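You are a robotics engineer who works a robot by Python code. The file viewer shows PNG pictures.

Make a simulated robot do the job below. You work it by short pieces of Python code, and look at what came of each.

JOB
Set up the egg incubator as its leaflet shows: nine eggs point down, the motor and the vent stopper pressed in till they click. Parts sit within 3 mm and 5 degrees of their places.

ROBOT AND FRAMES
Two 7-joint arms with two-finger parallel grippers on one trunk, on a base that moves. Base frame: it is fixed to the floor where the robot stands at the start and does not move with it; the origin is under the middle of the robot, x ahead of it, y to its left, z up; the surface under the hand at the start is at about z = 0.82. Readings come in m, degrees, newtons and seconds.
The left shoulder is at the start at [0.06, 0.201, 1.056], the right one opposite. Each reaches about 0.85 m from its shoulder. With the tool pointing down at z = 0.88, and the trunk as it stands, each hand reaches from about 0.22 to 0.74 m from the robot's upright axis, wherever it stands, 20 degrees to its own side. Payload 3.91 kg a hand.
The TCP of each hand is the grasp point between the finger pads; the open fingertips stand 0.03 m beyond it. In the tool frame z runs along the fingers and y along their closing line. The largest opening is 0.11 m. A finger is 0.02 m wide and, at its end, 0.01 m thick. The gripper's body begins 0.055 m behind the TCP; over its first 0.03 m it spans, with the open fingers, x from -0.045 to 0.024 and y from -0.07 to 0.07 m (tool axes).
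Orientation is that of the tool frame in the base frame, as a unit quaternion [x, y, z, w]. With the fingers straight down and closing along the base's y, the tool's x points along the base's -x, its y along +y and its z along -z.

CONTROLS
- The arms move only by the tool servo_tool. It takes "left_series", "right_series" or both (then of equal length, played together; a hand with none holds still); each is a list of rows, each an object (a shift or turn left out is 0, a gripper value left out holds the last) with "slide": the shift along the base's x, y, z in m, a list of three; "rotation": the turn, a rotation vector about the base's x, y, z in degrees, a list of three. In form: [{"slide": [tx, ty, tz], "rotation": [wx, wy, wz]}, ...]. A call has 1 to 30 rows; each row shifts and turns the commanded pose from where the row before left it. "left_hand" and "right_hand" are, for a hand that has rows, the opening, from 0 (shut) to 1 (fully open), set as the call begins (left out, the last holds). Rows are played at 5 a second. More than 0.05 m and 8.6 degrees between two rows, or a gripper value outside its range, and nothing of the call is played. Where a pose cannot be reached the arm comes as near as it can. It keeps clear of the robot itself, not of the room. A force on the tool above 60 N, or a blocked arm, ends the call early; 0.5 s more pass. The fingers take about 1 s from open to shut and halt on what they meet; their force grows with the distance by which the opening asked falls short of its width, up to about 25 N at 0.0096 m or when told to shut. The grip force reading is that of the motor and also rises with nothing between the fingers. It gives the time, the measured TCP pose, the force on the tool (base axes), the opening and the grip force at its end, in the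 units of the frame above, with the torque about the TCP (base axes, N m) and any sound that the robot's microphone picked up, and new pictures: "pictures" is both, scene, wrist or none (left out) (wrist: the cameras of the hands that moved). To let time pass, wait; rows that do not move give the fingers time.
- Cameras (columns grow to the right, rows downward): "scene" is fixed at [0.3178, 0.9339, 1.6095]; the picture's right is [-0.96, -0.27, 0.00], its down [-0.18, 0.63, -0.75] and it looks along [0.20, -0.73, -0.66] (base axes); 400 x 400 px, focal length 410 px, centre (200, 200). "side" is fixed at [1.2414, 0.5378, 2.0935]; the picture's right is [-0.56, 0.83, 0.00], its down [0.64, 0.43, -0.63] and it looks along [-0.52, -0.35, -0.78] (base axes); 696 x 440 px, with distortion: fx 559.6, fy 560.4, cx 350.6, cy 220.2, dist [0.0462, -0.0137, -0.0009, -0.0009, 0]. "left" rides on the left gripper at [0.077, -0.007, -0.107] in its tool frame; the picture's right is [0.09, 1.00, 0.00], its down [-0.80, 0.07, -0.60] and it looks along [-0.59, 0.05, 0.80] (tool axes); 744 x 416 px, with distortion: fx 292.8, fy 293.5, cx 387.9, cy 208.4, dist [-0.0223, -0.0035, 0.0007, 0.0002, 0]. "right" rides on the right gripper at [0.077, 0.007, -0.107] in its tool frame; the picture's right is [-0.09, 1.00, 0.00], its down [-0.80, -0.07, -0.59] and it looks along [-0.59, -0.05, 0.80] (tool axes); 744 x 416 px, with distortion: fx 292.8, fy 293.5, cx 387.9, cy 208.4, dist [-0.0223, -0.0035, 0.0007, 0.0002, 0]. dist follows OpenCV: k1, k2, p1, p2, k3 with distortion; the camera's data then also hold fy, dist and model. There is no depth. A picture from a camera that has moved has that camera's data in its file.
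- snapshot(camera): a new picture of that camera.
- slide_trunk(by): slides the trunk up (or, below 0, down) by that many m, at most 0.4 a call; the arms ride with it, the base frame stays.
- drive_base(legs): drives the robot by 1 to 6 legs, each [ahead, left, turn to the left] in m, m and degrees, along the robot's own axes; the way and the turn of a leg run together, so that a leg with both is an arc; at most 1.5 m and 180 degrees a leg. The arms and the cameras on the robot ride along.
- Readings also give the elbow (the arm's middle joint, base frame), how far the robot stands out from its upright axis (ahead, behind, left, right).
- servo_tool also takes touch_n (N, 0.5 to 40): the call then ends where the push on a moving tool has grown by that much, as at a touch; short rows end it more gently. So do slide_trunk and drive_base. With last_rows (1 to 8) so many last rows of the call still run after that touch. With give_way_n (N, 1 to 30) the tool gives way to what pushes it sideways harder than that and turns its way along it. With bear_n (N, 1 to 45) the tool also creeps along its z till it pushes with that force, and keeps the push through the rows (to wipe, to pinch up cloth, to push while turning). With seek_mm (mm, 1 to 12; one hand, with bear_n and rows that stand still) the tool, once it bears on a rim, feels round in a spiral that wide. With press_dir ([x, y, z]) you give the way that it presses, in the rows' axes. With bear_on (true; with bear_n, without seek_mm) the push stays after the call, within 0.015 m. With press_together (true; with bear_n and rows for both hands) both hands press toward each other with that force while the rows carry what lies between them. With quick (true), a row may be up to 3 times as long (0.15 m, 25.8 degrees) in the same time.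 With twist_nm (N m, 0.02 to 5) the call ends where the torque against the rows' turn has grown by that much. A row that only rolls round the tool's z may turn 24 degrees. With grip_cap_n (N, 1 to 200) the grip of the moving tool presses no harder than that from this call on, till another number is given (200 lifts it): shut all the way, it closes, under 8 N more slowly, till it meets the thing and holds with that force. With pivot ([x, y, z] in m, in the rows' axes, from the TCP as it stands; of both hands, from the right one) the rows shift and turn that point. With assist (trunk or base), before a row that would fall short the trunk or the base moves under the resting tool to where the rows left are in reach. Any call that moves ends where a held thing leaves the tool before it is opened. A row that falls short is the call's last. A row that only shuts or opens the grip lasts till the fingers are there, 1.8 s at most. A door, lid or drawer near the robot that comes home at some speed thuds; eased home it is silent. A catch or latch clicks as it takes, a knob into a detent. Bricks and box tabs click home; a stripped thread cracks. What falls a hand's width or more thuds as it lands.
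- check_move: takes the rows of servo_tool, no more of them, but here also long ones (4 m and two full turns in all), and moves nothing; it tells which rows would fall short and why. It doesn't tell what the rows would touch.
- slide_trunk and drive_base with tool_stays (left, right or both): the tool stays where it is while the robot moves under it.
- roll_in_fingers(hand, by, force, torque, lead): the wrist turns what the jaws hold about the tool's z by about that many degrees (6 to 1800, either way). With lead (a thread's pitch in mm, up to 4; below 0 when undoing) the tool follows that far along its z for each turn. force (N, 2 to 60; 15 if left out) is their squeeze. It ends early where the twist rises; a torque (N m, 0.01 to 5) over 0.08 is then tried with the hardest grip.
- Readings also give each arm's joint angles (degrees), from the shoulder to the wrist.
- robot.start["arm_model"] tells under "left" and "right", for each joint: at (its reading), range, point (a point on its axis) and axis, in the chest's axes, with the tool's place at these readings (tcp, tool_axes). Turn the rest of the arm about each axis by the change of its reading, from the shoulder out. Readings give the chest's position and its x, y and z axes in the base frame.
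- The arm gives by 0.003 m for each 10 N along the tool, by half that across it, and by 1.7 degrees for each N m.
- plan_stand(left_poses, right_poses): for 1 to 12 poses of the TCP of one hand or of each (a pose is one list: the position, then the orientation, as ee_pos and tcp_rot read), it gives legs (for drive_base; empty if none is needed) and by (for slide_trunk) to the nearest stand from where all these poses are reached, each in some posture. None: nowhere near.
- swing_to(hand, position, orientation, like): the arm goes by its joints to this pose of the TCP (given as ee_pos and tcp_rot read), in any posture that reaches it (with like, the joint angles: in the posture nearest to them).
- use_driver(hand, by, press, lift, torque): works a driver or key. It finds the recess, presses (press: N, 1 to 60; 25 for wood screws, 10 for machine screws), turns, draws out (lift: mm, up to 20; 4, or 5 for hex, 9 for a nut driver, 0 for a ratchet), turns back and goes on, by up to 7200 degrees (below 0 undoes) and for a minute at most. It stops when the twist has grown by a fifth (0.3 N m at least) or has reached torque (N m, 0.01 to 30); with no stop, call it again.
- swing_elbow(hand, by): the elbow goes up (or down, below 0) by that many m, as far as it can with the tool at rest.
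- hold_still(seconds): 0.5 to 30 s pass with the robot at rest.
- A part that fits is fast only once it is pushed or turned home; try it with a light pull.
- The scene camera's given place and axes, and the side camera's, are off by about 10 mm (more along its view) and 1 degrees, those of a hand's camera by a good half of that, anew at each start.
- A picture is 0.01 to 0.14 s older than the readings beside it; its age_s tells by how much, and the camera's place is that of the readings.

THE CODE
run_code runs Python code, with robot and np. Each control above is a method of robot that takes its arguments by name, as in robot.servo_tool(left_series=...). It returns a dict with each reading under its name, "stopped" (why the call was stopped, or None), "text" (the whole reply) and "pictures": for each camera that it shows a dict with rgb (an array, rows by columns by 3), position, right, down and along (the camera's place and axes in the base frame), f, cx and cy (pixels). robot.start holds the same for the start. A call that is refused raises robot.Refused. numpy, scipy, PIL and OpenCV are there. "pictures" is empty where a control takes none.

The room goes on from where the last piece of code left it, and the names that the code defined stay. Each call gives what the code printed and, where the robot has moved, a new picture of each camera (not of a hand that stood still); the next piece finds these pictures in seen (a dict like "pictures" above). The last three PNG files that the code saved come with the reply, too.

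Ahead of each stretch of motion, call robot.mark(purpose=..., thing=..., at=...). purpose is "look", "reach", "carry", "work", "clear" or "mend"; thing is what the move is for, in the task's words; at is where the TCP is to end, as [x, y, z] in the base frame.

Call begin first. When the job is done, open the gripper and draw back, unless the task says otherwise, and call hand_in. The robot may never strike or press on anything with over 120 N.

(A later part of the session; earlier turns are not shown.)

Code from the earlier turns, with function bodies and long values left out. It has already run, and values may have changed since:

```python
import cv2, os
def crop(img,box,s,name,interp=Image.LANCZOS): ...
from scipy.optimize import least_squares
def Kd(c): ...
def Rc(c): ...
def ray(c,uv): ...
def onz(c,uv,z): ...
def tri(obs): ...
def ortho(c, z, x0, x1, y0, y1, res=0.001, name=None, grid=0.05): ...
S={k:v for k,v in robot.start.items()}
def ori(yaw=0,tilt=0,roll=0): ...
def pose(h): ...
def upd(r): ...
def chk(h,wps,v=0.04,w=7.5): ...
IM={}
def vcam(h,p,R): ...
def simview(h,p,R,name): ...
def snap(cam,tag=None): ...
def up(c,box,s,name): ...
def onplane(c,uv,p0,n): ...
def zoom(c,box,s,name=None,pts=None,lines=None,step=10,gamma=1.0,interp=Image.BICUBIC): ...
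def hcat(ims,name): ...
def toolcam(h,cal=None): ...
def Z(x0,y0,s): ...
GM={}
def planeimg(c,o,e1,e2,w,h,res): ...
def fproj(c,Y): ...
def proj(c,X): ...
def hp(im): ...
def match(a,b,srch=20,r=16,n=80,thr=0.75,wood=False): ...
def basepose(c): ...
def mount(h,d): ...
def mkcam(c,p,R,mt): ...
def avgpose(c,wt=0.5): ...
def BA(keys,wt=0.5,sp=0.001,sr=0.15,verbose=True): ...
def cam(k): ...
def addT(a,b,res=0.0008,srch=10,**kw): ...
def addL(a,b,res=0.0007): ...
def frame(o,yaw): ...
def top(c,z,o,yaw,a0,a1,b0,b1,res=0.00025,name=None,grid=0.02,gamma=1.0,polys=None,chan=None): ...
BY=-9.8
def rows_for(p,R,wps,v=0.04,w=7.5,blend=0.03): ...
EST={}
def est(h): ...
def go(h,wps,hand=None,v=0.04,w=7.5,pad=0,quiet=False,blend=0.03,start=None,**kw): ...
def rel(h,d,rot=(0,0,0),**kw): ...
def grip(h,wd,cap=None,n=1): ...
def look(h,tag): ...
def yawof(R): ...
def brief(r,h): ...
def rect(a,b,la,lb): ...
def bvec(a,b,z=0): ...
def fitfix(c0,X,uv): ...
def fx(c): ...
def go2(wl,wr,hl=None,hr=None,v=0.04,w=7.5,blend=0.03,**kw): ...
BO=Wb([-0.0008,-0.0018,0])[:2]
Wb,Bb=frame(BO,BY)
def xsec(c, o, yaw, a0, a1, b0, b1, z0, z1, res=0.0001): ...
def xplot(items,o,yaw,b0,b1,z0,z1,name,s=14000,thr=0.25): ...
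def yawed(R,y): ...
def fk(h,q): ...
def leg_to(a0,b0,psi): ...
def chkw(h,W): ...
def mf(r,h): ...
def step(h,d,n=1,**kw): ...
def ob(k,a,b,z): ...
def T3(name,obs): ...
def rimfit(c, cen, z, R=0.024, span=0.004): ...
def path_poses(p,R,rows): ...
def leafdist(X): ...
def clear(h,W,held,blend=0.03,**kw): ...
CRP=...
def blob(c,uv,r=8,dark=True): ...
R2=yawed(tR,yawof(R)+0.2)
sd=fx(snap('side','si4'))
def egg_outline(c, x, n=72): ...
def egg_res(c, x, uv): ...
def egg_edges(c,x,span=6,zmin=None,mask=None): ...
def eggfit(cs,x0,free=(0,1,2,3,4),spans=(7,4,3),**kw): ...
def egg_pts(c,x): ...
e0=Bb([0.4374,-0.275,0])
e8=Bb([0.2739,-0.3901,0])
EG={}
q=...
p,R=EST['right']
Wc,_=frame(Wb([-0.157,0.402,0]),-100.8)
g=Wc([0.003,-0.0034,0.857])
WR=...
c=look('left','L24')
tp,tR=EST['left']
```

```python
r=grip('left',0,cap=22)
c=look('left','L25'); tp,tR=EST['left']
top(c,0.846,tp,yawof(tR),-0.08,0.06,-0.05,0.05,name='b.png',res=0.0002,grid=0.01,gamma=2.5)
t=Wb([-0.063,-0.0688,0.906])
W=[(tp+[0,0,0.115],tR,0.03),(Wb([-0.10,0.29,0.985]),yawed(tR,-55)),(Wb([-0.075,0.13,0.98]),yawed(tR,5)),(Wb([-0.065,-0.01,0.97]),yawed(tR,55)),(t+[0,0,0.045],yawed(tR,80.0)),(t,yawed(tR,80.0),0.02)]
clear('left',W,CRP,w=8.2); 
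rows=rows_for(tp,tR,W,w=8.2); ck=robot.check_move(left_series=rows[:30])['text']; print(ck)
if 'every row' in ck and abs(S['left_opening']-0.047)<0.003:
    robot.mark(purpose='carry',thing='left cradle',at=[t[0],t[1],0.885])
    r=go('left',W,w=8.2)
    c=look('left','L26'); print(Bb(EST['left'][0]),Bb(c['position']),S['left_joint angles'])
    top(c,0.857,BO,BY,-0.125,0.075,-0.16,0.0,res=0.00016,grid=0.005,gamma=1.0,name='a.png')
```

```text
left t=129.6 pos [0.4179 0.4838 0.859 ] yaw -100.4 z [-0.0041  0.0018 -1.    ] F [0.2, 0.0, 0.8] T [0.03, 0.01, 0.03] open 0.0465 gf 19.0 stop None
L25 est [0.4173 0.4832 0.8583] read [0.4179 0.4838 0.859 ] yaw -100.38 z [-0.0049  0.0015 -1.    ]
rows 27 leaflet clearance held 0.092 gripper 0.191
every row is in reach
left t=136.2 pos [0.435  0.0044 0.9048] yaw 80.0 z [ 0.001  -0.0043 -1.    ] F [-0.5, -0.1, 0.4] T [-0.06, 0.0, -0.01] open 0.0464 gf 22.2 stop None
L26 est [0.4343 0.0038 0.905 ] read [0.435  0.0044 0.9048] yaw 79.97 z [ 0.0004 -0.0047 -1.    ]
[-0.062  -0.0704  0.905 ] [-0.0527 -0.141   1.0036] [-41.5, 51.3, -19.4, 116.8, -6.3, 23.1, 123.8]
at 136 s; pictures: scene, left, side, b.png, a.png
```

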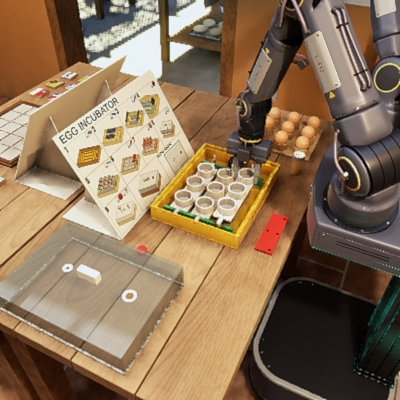

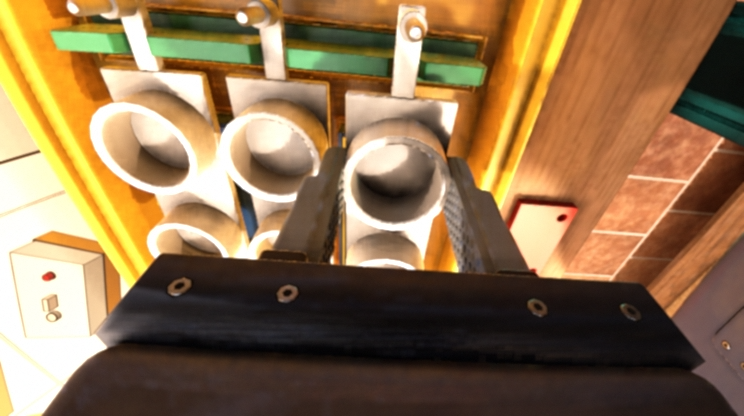

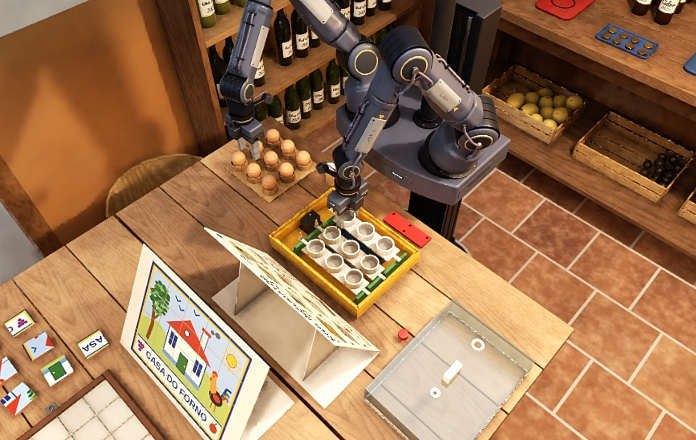

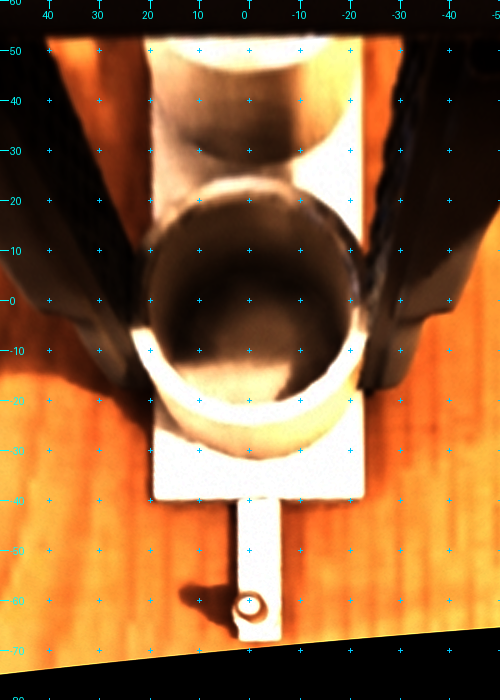

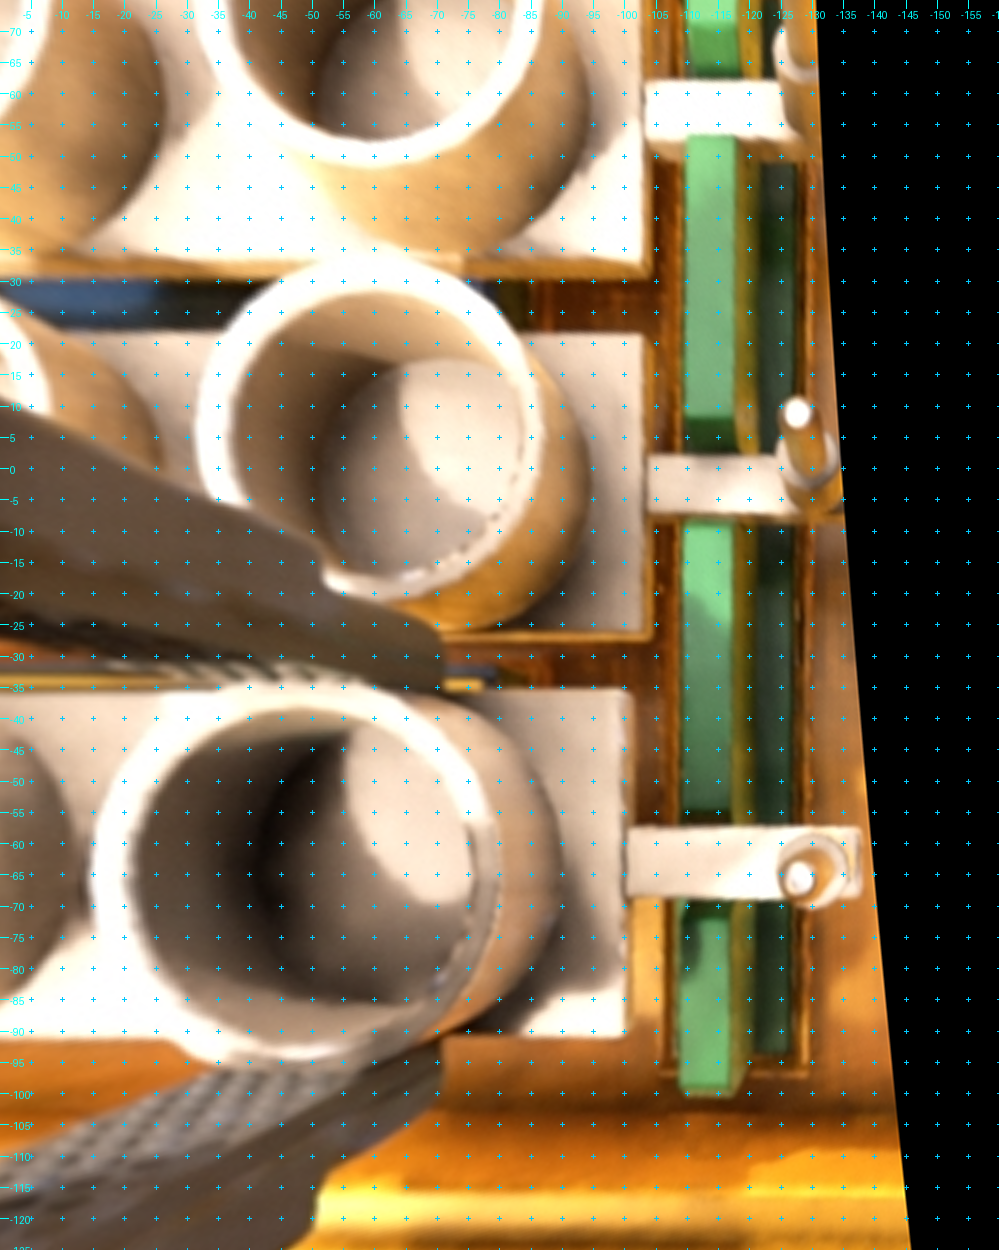

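```python
p,R=EST['left']; R2=yawed(tR,yawof(R)-0.6)
q=p+bvec(-0.001,0.0024)
r=go('left',[(np.r_[q[:2],0.900],R2,0.004),(np.r_[q[:2],0.881],R2,0.0025)],blend=0.002,touch_n=3.5)
c=look('left','L27'); print(Bb(EST['left'][0]),Bb(c['position']))
sd=fx(snap('side','si4'))
hcat([top(c,0.857,BO,BY,-0.11,0.035,-0.15,-0.02,res=0.00016,grid=0.005,gamma=1.2),zoom(sd,(295,200,425,320),7)],'a.png')
```

```text
left t=138.5 pos [0.4345 0.0071 0.8856] yaw 79.4 z [ 0.0064  0.0079 -0.9999] F [0.3, 0.1, -0.3] T [-0.06, 0.04, -0.02] open 0.0464 gf 22.4 stop stopped in row 9 (left hand): the force on the tool changed by as much as was asked; the commanded pose now lies on the row's line, as far along as the tool got
    ["stopped in row 9 (left hand): the force on the tool changed by as much as was asked; the commanded pose now lies on the row's line, as far along as the tool got"]
L27 est [0.4341 0.0061 0.886 ] read [0.4345 0.0071 0.8856] yaw 79.48 z [ 0.005  0.008 -1.   ]
[-0.0626 -0.0682  0.886 ] [-0.0542 -0.1401  0.9837]
at 139 s; pictures: scene, left, side, a.png
```

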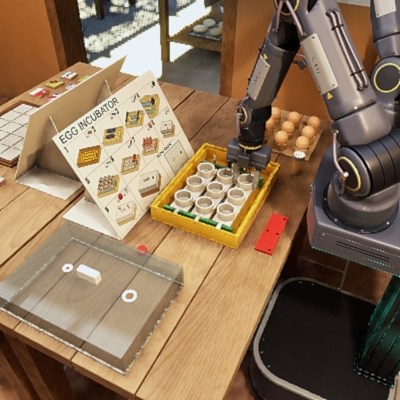

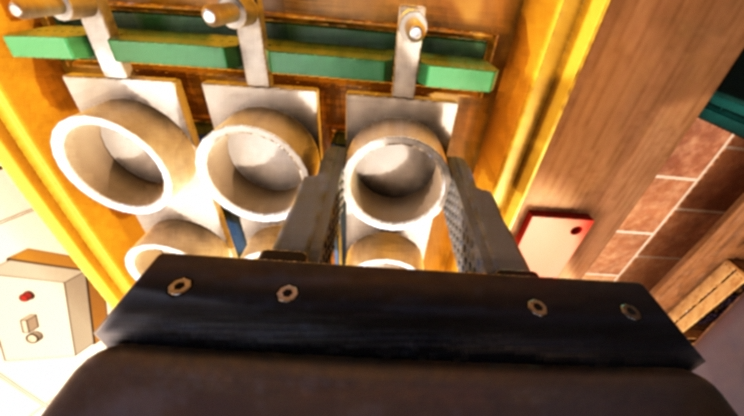

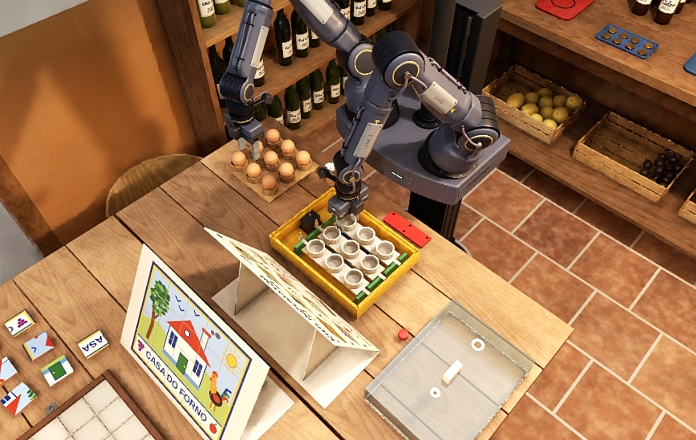

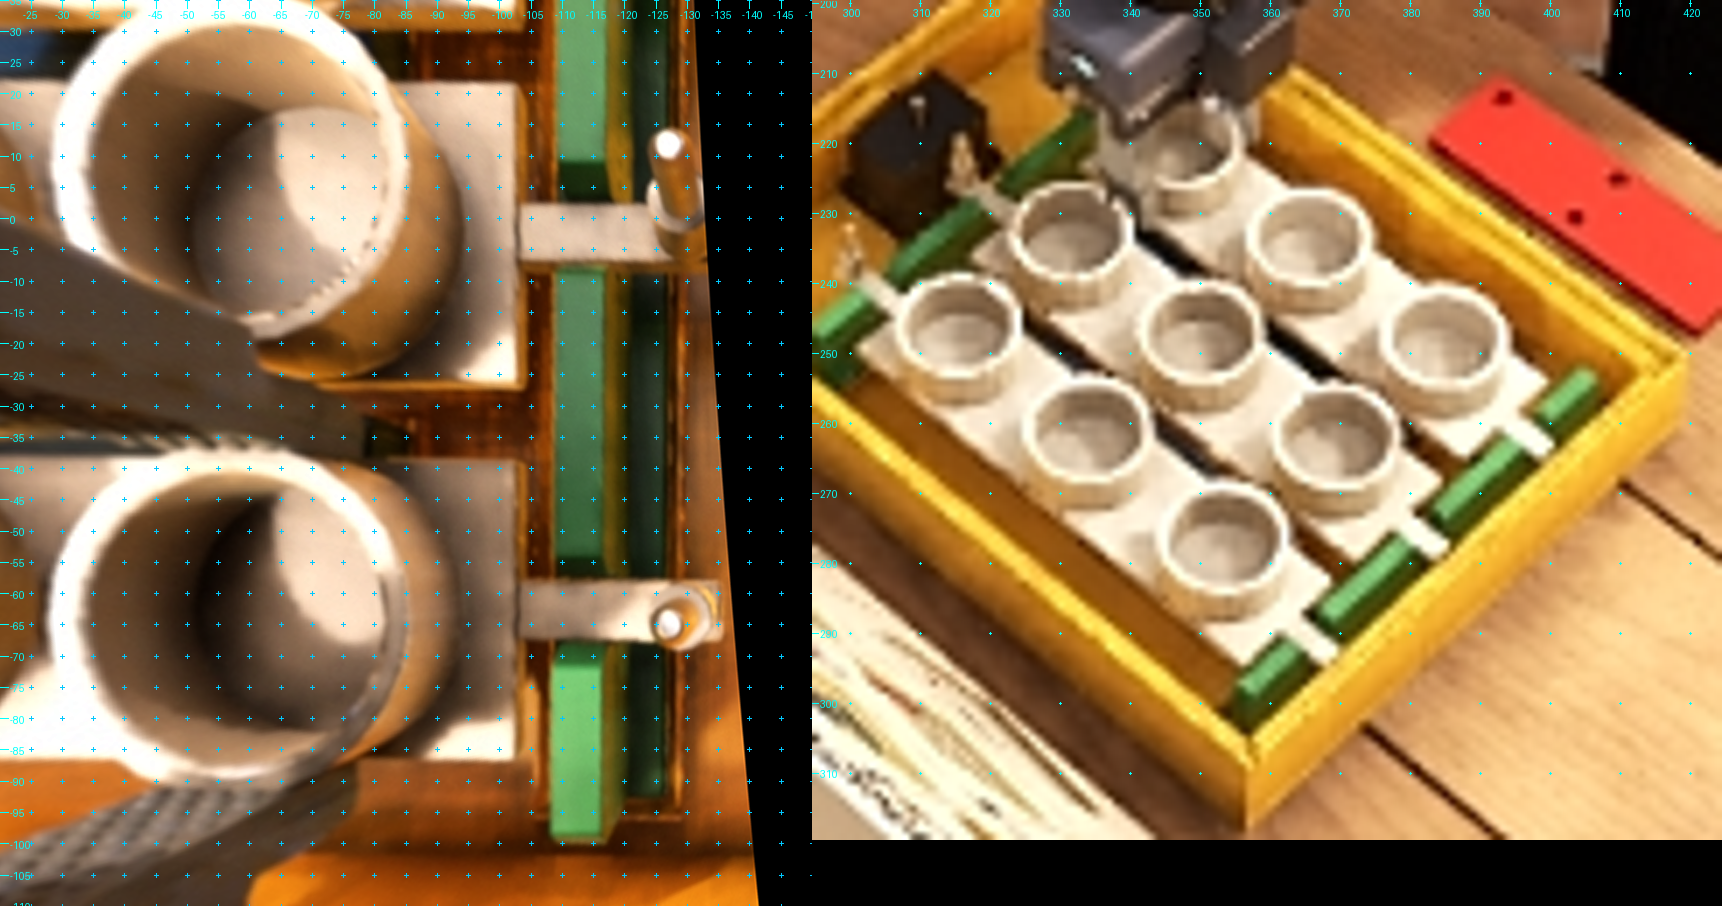

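```python
p,R=EST['left']
robot.mark(purpose='clear',thing='left cradle',at=(p+[0,0,0.06]).tolist())
r=grip('left',0.0518)
r=go('left',[(p+[0,0,0.03],R,0.015),(p+bvec(0,-0.02,0.07),R,0.03)],start=(p,R),blend=0.01)
c=look('left','L28')
top(c,0.879,BO,BY,-0.1,0.1,-0.18,0.0,res=0.0002,grid=0.01,gamma=1.2,name='a.png')
g=Wb([-0.1855,0.048,0.8505])
W=[(Wb([-0.17,0.04,0.93]),ori(80)),(g+[0,0,0.03],ori(80)),(g,ori(80))]
p,R=est('left'); print(robot.check_move(left_series=rows_for(p,R,W,v=0.015))['text'])
```

```text
left t=139.4 pos [0.4348 0.0076 0.8854] yaw 79.4 z [ 0.0028 -0.0003 -1.    ] F [-0.8, -0.3, -0.2] T [0.01, 0.01, -0.02] open 0.052 gf 0.0 stop None
left t=140.7 pos [ 0.4303 -0.0125  0.9551] yaw 79.4 z [ 0.0044  0.001  -1.    ] F [1.1, -0.4, 0.3] T [-0.01, -0.03, -0.01] open 0.052 gf 0.1 stop None
L28 est [ 0.4295 -0.0124  0.9548] read [ 0.4303 -0.0125  0.9551] yaw 79.51 z [ 0.0049  0.0014 -1.    ]
left hand would fall short: row 15, 16, 17 (row 15: the arm would meet the robot's body; short by 0.004 m and 0.0 degrees; the last pose is in reach with the trunk moved by -0.1 m; with assist the robot looks for a place from which the rows are in reach)
at 141 s; pictures: scene, left, side, a.png
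```

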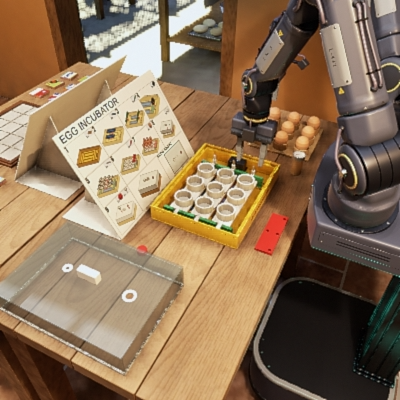

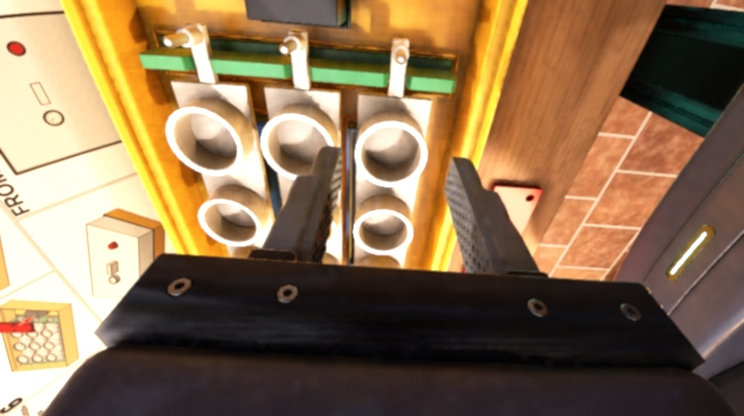

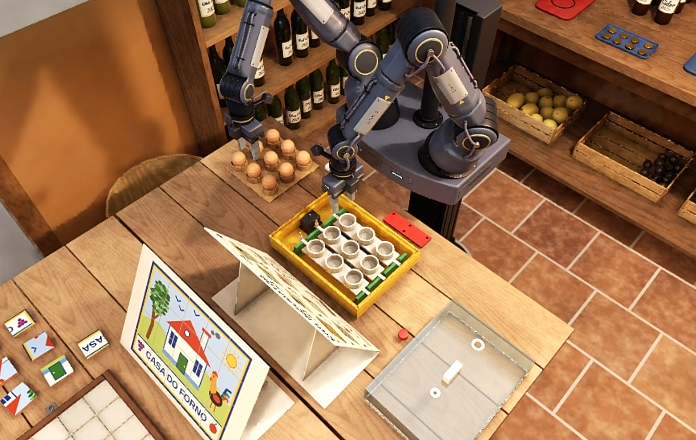

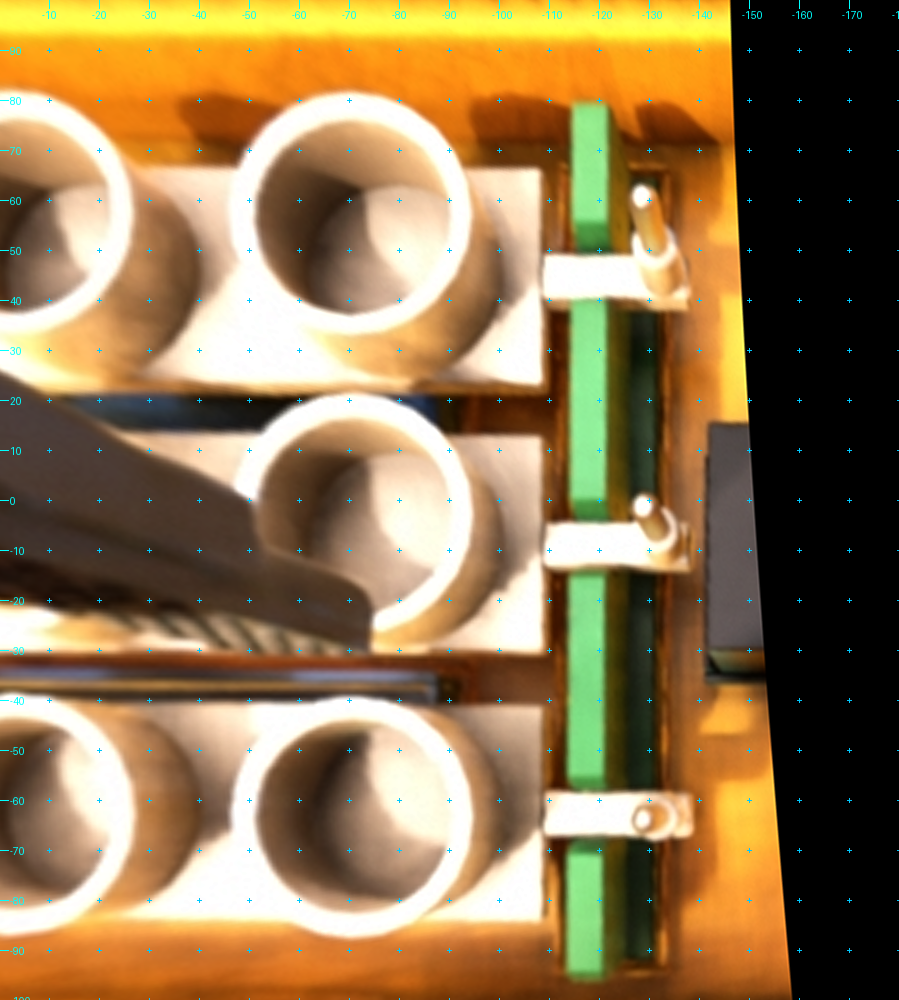

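```python
def tst(h,W,v=0.03):
    p,R=est(h); rows=rows_for(p,R,W,v=v,w=12)
    if len(rows)>30: rows=rows_for(p,R,W,v=0.06,w=25)
    print(h,len(rows),robot.check_move(**{h+'_series':rows})['text'][:200])
for b in(0.055,0.07):
    g=Wb([-0.1855,b,0.8505]); tst('left',[(Wb([-0.17,b,0.93]),ori(80)),(g,ori(80),0.01)])
TH=np.array([0.3023,-0.1453,0.8878]); print(Bb(TH))
for yw in(-10,-50,30,-100,80): 
    print(yw,end=' '); tst('right',[(TH+[0.02,0,0.08],ori(yw)),(TH+[0,0,0.02],ori(yw),0.01)])
for q in([-0.152,-0.344],[-0.152,-0.483]):
    g=Wb([*q,0.88]); tst('right',[(g+[0,0,0.08],ori(BY)),(g,ori(BY),0.01)])
```

```text
left 14 left hand would fall short: row 13, 14 (row 13: the arm would meet the robot's body; short by 0.003 m and 0.0 degrees; the last pose is in reach with the trunk moved by -0.1 m; with assist the robot l
left 14 left hand would fall short: row 14 (row 14: the arm would meet the robot's body; short by 0.009 m and 0.0 degrees; the last pose is in reach with the trunk moved by -0.1 m; with assist the robot looks
[-0.1667 -0.2398  0.8878]
-10 right 13 every row is in reach
-50 right 13 every row is in reach
30 right 13 every row is in reach
-100 right 13 every row is in reach
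80 right 13 every row is in reach
right 13 every row is in reach
right 13 every row is in reach
at 141 s; pictures: scene, side
```

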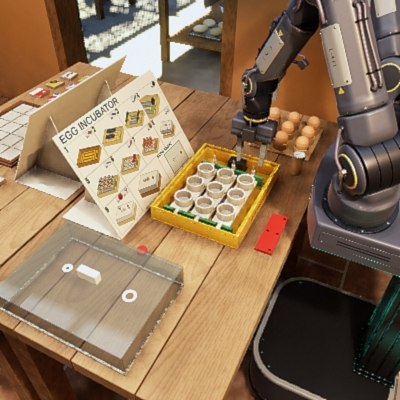

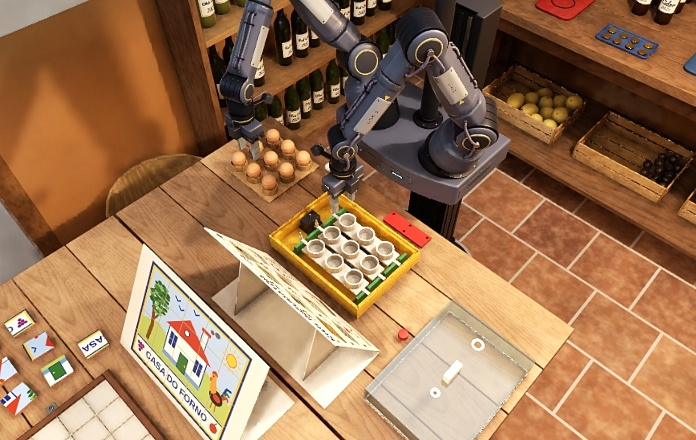

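```python
g=Wb([-0.1855,0.048,0.8505])
robot.mark(purpose='reach',thing='link',at=g.tolist())
r=upd(robot.drive_base(legs=[[-0.035,0,0]])); EST.clear(); print(S['robot x, y, heading'])
tst('left',[(g+[0,0,0.07],ori(80)),(g,ori(80),0.01)])
r=go('left',[(Wb([-0.165,0.02,0.945]),ori(80)),(g+[0,0,0.055],ori(80),0.025)],hand=0.062)
c=look('left','L29'); print(Bb(c['position']))
top(c,0.8255,BO,BY,-0.235,-0.115,-0.035,0.135,res=0.00015,grid=0.005,gamma=1.2,name='a.png')
```

```text
[0.0376, 0.0372, -10.0]
left 12 every row is in reach
left t=143.5 pos [0.333  0.1411 0.9072] yaw 80.0 z [ 0.0043  0.001  -1.    ] F [-0.2, 0.0, 0.4] T [0.01, 0.01, 0.02] open 0.0623 gf 0.2 stop None
L29 est [0.3328 0.1403 0.9073] read [0.333  0.1411 0.9072] yaw 79.99 z [ 0.0045  0.001  -1.    ]
[-0.1763 -0.0244  1.0054]
at 144 s; pictures: scene, right, left, side, a.png
```

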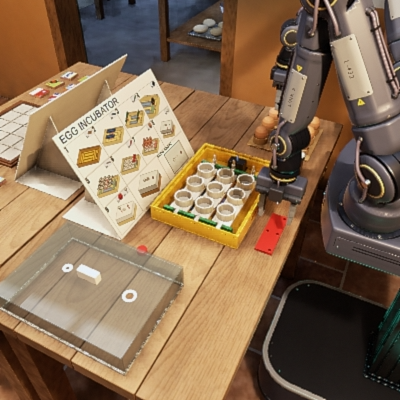

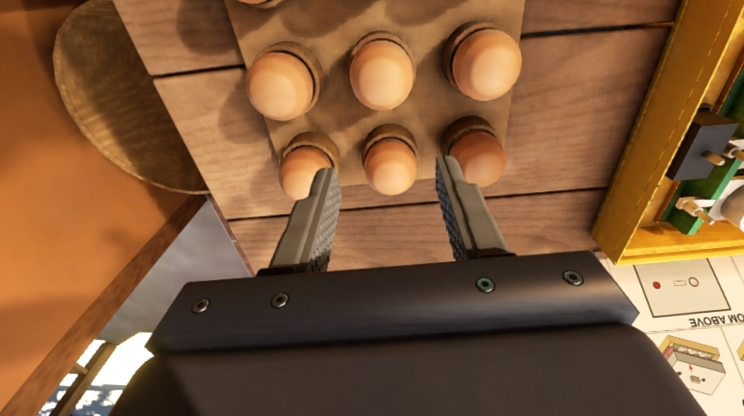

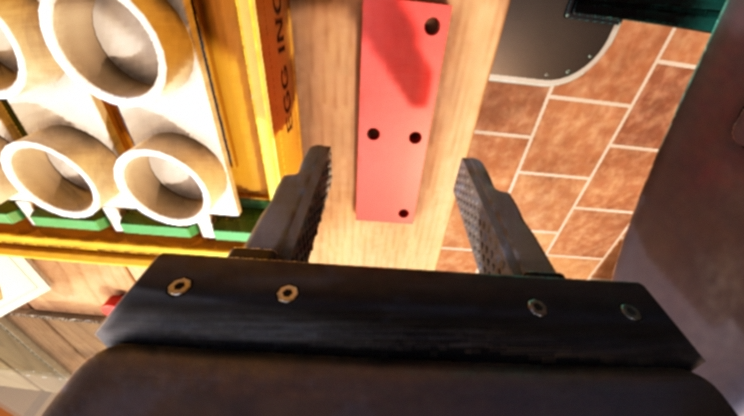

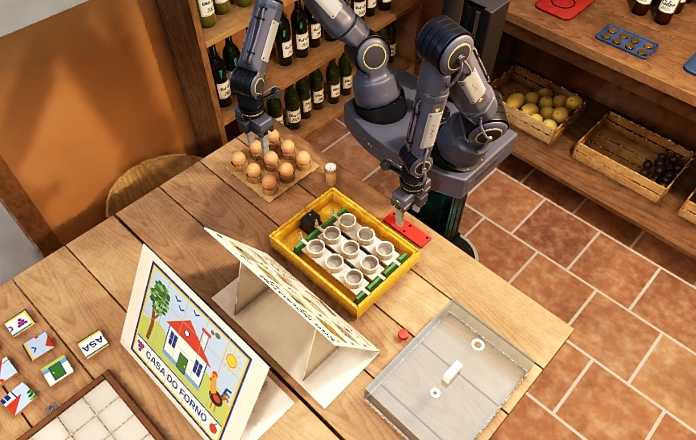

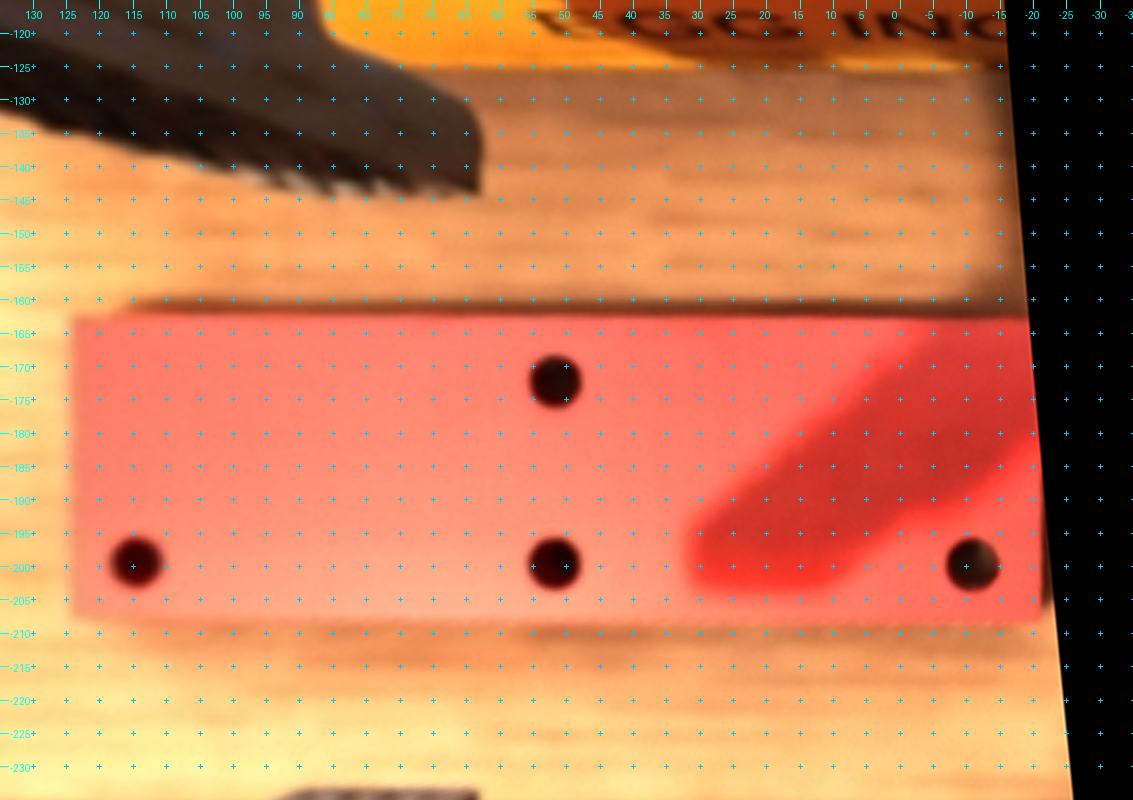

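```python
g=Wb([-0.1854,0.0455,0.8505])
r=go('left',[(g+[0,0,0.02],ori(80.05)),(g+[0,0,0.007],ori(80.05),0.012)],v=0.02,blend=0.008,quiet=True)
c=look('left','L30')
r=go('left',[(g-[0,0,0.004],ori(80.05))],v=0.002,touch_n=2.5)
c=look('left','L31'); tp,tR=EST['left']
top(c,0.826,tp,yawof(tR),-0.075,0.06,-0.05,0.05,name='a.png',res=0.00015,grid=0.005)
```

```text
L30 est [0.3318 0.1386 0.8556] read [0.3326 0.1383 0.8559] yaw 80.02 z [-0.0059 -0.0003 -1.    ]
left t=146.0 pos [0.3321 0.1386 0.8505] yaw 80.0 z [-0.0028  0.0002 -1.    ] F [0.5, 0.5, 0.9] T [-0.02, -0.08, 0.03] open 0.0623 gf 0.1 stop stopped in row 5 (left hand): the force on the tool changed by as much as was asked; the commanded pose now lies on the row's line, as far along as the tool got
    ["stopped in row 5 (left hand): the force on the tool changed by as much as was asked; the commanded pose now lies on the row's line, as far along as the tool got"]
L31 est [0.3317 0.1387 0.8499] read [0.3321 0.1386 0.8505] yaw 80.03 z [-0.0034 -0.0002 -1.    ]
at 146 s; pictures: scene, left, side, a.png
```

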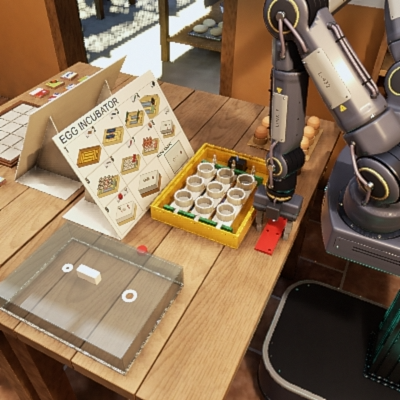

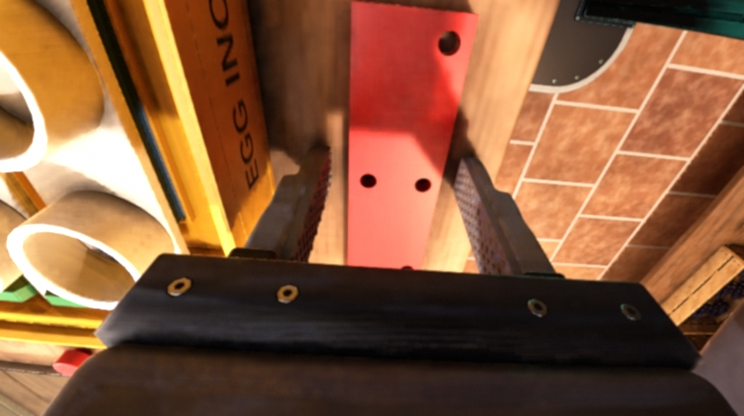

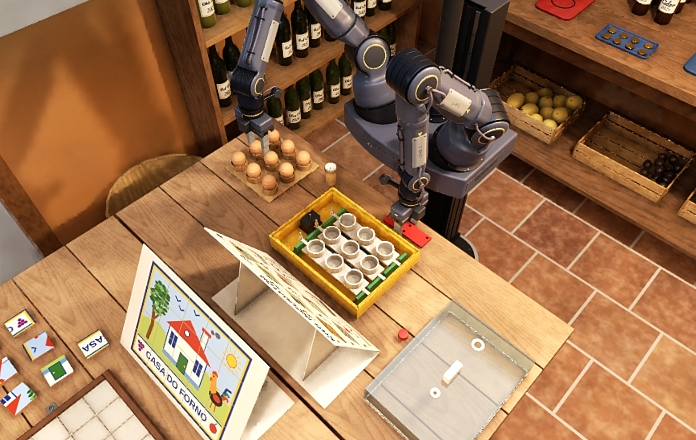

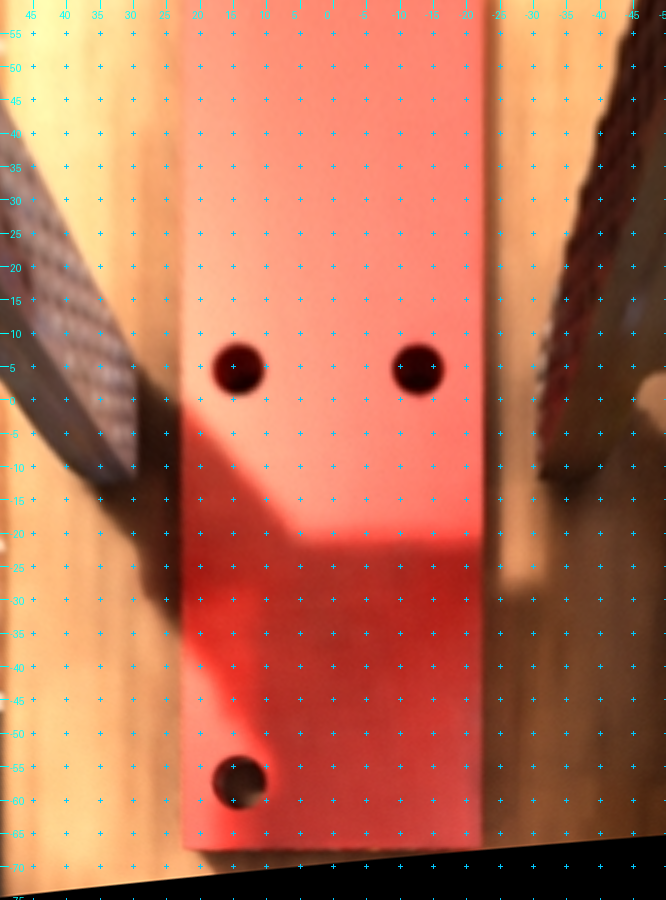

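```python
r=grip('left',0,cap=20)
c=look('left','L32'); tp,tR=EST['left']
t=Wb([-0.0058,-0.1426,0.917])
W=[(tp+[0,0,0.09],tR,0.025),(Wb([-0.09,-0.04,0.955]),yawed(tR,35)),(t+[0,0,0.025],yawed(tR,-10)),(t,yawed(tR,-10),0.012)]
rows=rows_for(tp,tR,W); ck=robot.check_move(left_series=rows[:30])['text']; print(ck)
if 'every row' in ck and abs(S['left_opening']-0.045)<0.003:
    robot.mark(purpose='carry',thing='link',at=[t[0],t[1],0.893])
    r=go('left',W)
    c=look('left','L33'); print(Bb(EST['left'][0]),Bb(c['position']))
    top(c,0.893,BO,BY,-0.085,0.06,-0.21,-0.07,res=0.00015,grid=0.005,gamma=1.0,name='a.png')
    sd=fx(snap('side','si5')); sc=fx(snap('scene','sc5'))
    hcat([zoom(sd,(275,185,355,255),10),zoom(sc,(195,125,275,195),10)],'b.png')
```

```text
left t=146.9 pos [0.3324 0.1387 0.8505] yaw 79.9 z [-0.0031 -0.0026 -1.    ] F [-0.4, -0.4, 0.6] T [-0.03, 0.01, -0.04] open 0.044 gf 19.8 stop None
L32 est [0.3315 0.1391 0.8502] read [0.3324 0.1387 0.8505] yaw 80.00 z [-0.0026 -0.0007 -1.    ]
every row is in reach
left t=150.7 pos [ 0.4794 -0.0769  0.9173] yaw -9.6 z [ 0.0015 -0.0061 -1.    ] F [1.0, 0.3, -0.2] T [-0.02, 0.0, 0.01] open 0.044 gf 19.3 stop None
L33 est [ 0.4791 -0.0763  0.9171] read [ 0.4794 -0.0769  0.9173] yaw -9.61 z [ 0.0009 -0.0049 -1.    ]
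[-0.0042 -0.1417  0.9171] [-0.0754 -0.1511  1.0153]
at 151 s; pictures: scene, left, side, a.png, b.png
```

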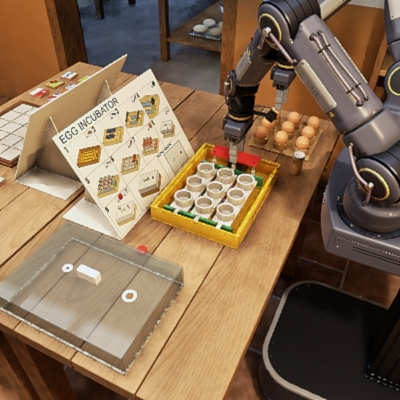

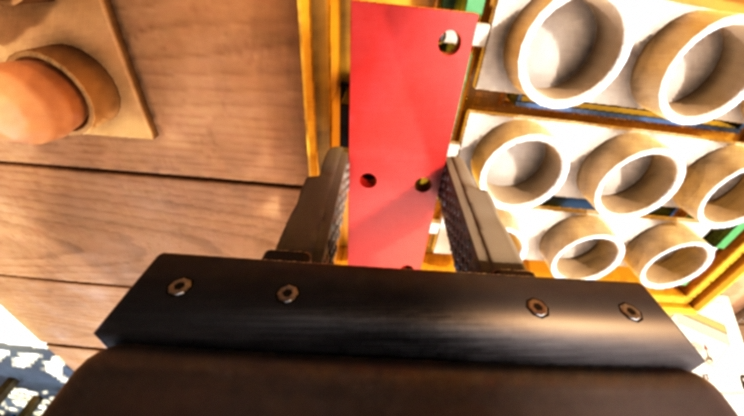

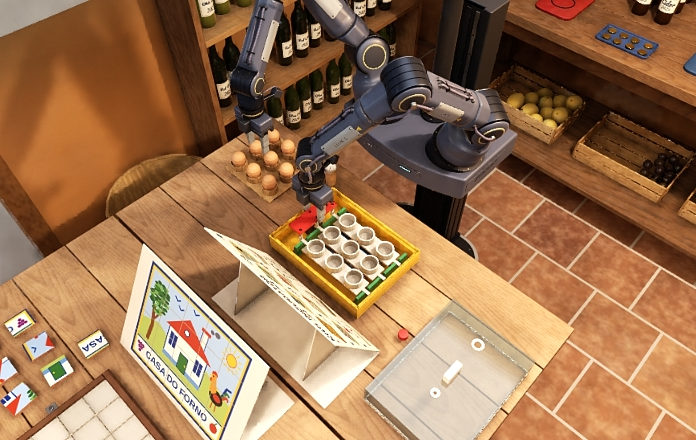

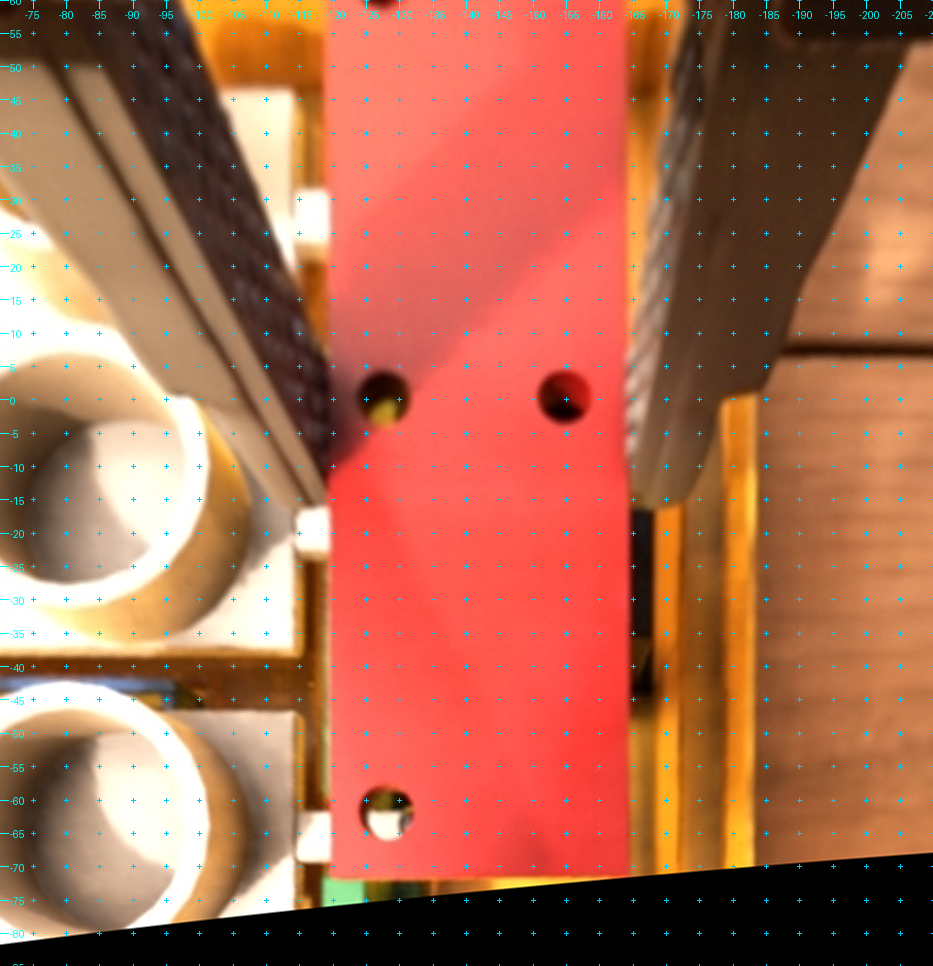

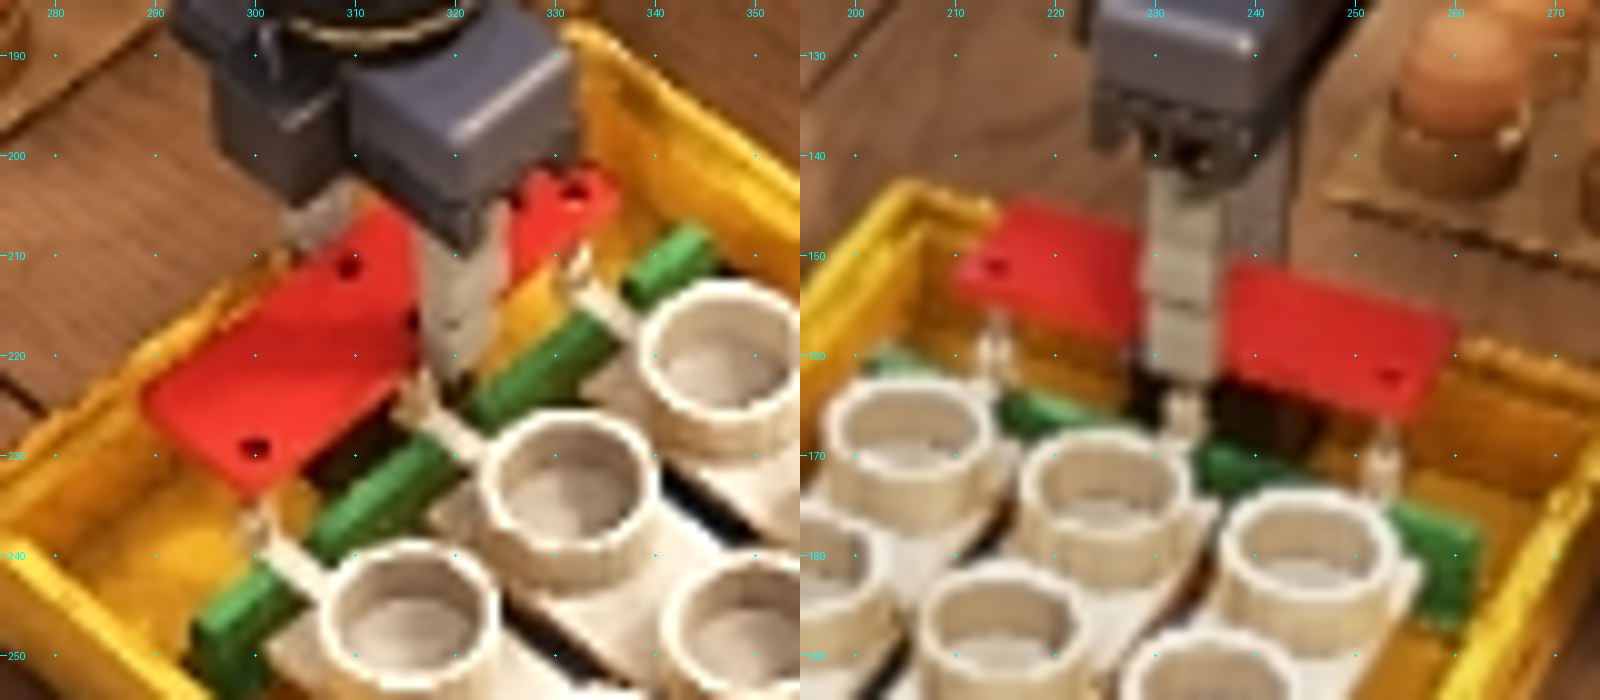

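```python
for k in('L28','L33'):
    print(k,[np.round(Bb(rimfit(cam(k),Wb([a,b,0]),0.873,span=0.003)[0])[:2]*1e3,1).tolist() for a,b in((-0.062,-0.068),(0,-0.068),(0,0.002),(0.062,-0.068),(0.062,0.002))],Bb(cam(k)['position']))
hcat([top(cam(k),0.873,BO,BY,-0.1,0.1,-0.12,0.05,res=0.00022,grid=0.01,gamma=1.5,polys=[[(a+0.0245*np.cos(u),b+0.0245*np.sin(u)) for u in np.linspace(0,6.3,40)] for a in(-0.0635,-0.001,0.0615) for b in(-0.068,0.002)]) for k in('L28','L33')],'a.png')
```

```text
L28 [[-63.5, -67.2], [-0.9, -67.1], [1.0, 1.9], [61.2, -66.8], [61.6, 3.3]] [-0.0556 -0.1585  1.0529]
L33 [[-61.5, -68.2], [1.1, -68.1], [1.9, 2.3], [62.4, -67.0], [63.4, 2.6]] [-0.0754 -0.1511  1.0153]
at 151 s; pictures: a.png
```

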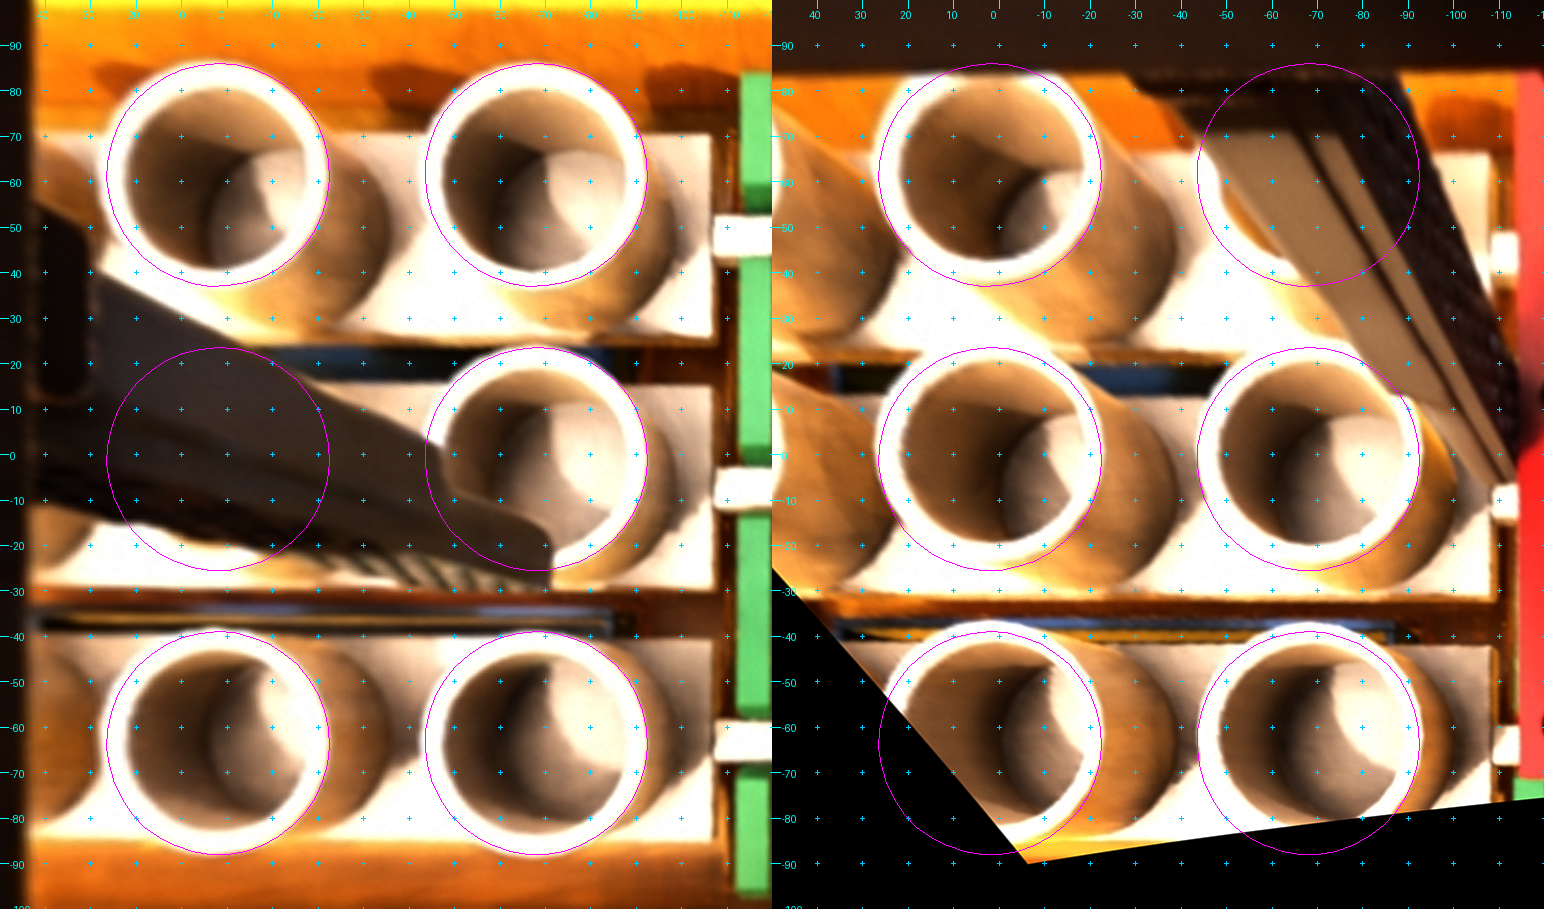

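```python
p,R=EST['left']; R2=yawed(tR,yawof(R)-0.45)
q=p+bvec(0.0003,-0.0019)
r=go('left',[(np.r_[q[:2],0.9135],R2,0.003),(np.r_[q[:2],0.888],R2,0.0025)],blend=0.001,touch_n=3)
c=look('left','L34'); print(Bb(EST['left'][0]),Bb(c['position']))
sd=fx(snap('side','si5')); sc=fx(snap('scene','sc5'))
zl_=EST['left'][0][2]-0.024
top(c,zl_,BO,BY,-0.085,0.07,-0.2,-0.09,res=0.00018,grid=0.005,gamma=1.0,name='a.png')
hcat([zoom(sd,(275,185,355,255),8),zoom(sc,(195,125,275,195),8)],'b.png')
```

```text
left t=153.3 pos [ 0.4787 -0.0781  0.8965] yaw -10.1 z [-0.0016  0.0042 -1.    ] F [0.4, 0.3, -0.8] T [0.0, 0.02, 0.01] open 0.044 gf 19.3 stop stopped in row 10 (left hand): the force on the tool changed by as much as was asked; the commanded pose now lies on the row's line, as far along as the tool got
    ["stopped in row 10 (left hand): the force on the tool changed by as much as was asked; the commanded pose now lies on the row's line, as far along as the tool got"]
L34 est [ 0.478  -0.0783  0.897 ] read [ 0.4787 -0.0781  0.8965] yaw -10.07 z [-0.0022  0.0039 -1.    ]
[-0.005  -0.1439  0.897 ] [-0.0758 -0.1536  0.9955]
at 153 s; pictures: scene, left, side, a.png, b.png
```

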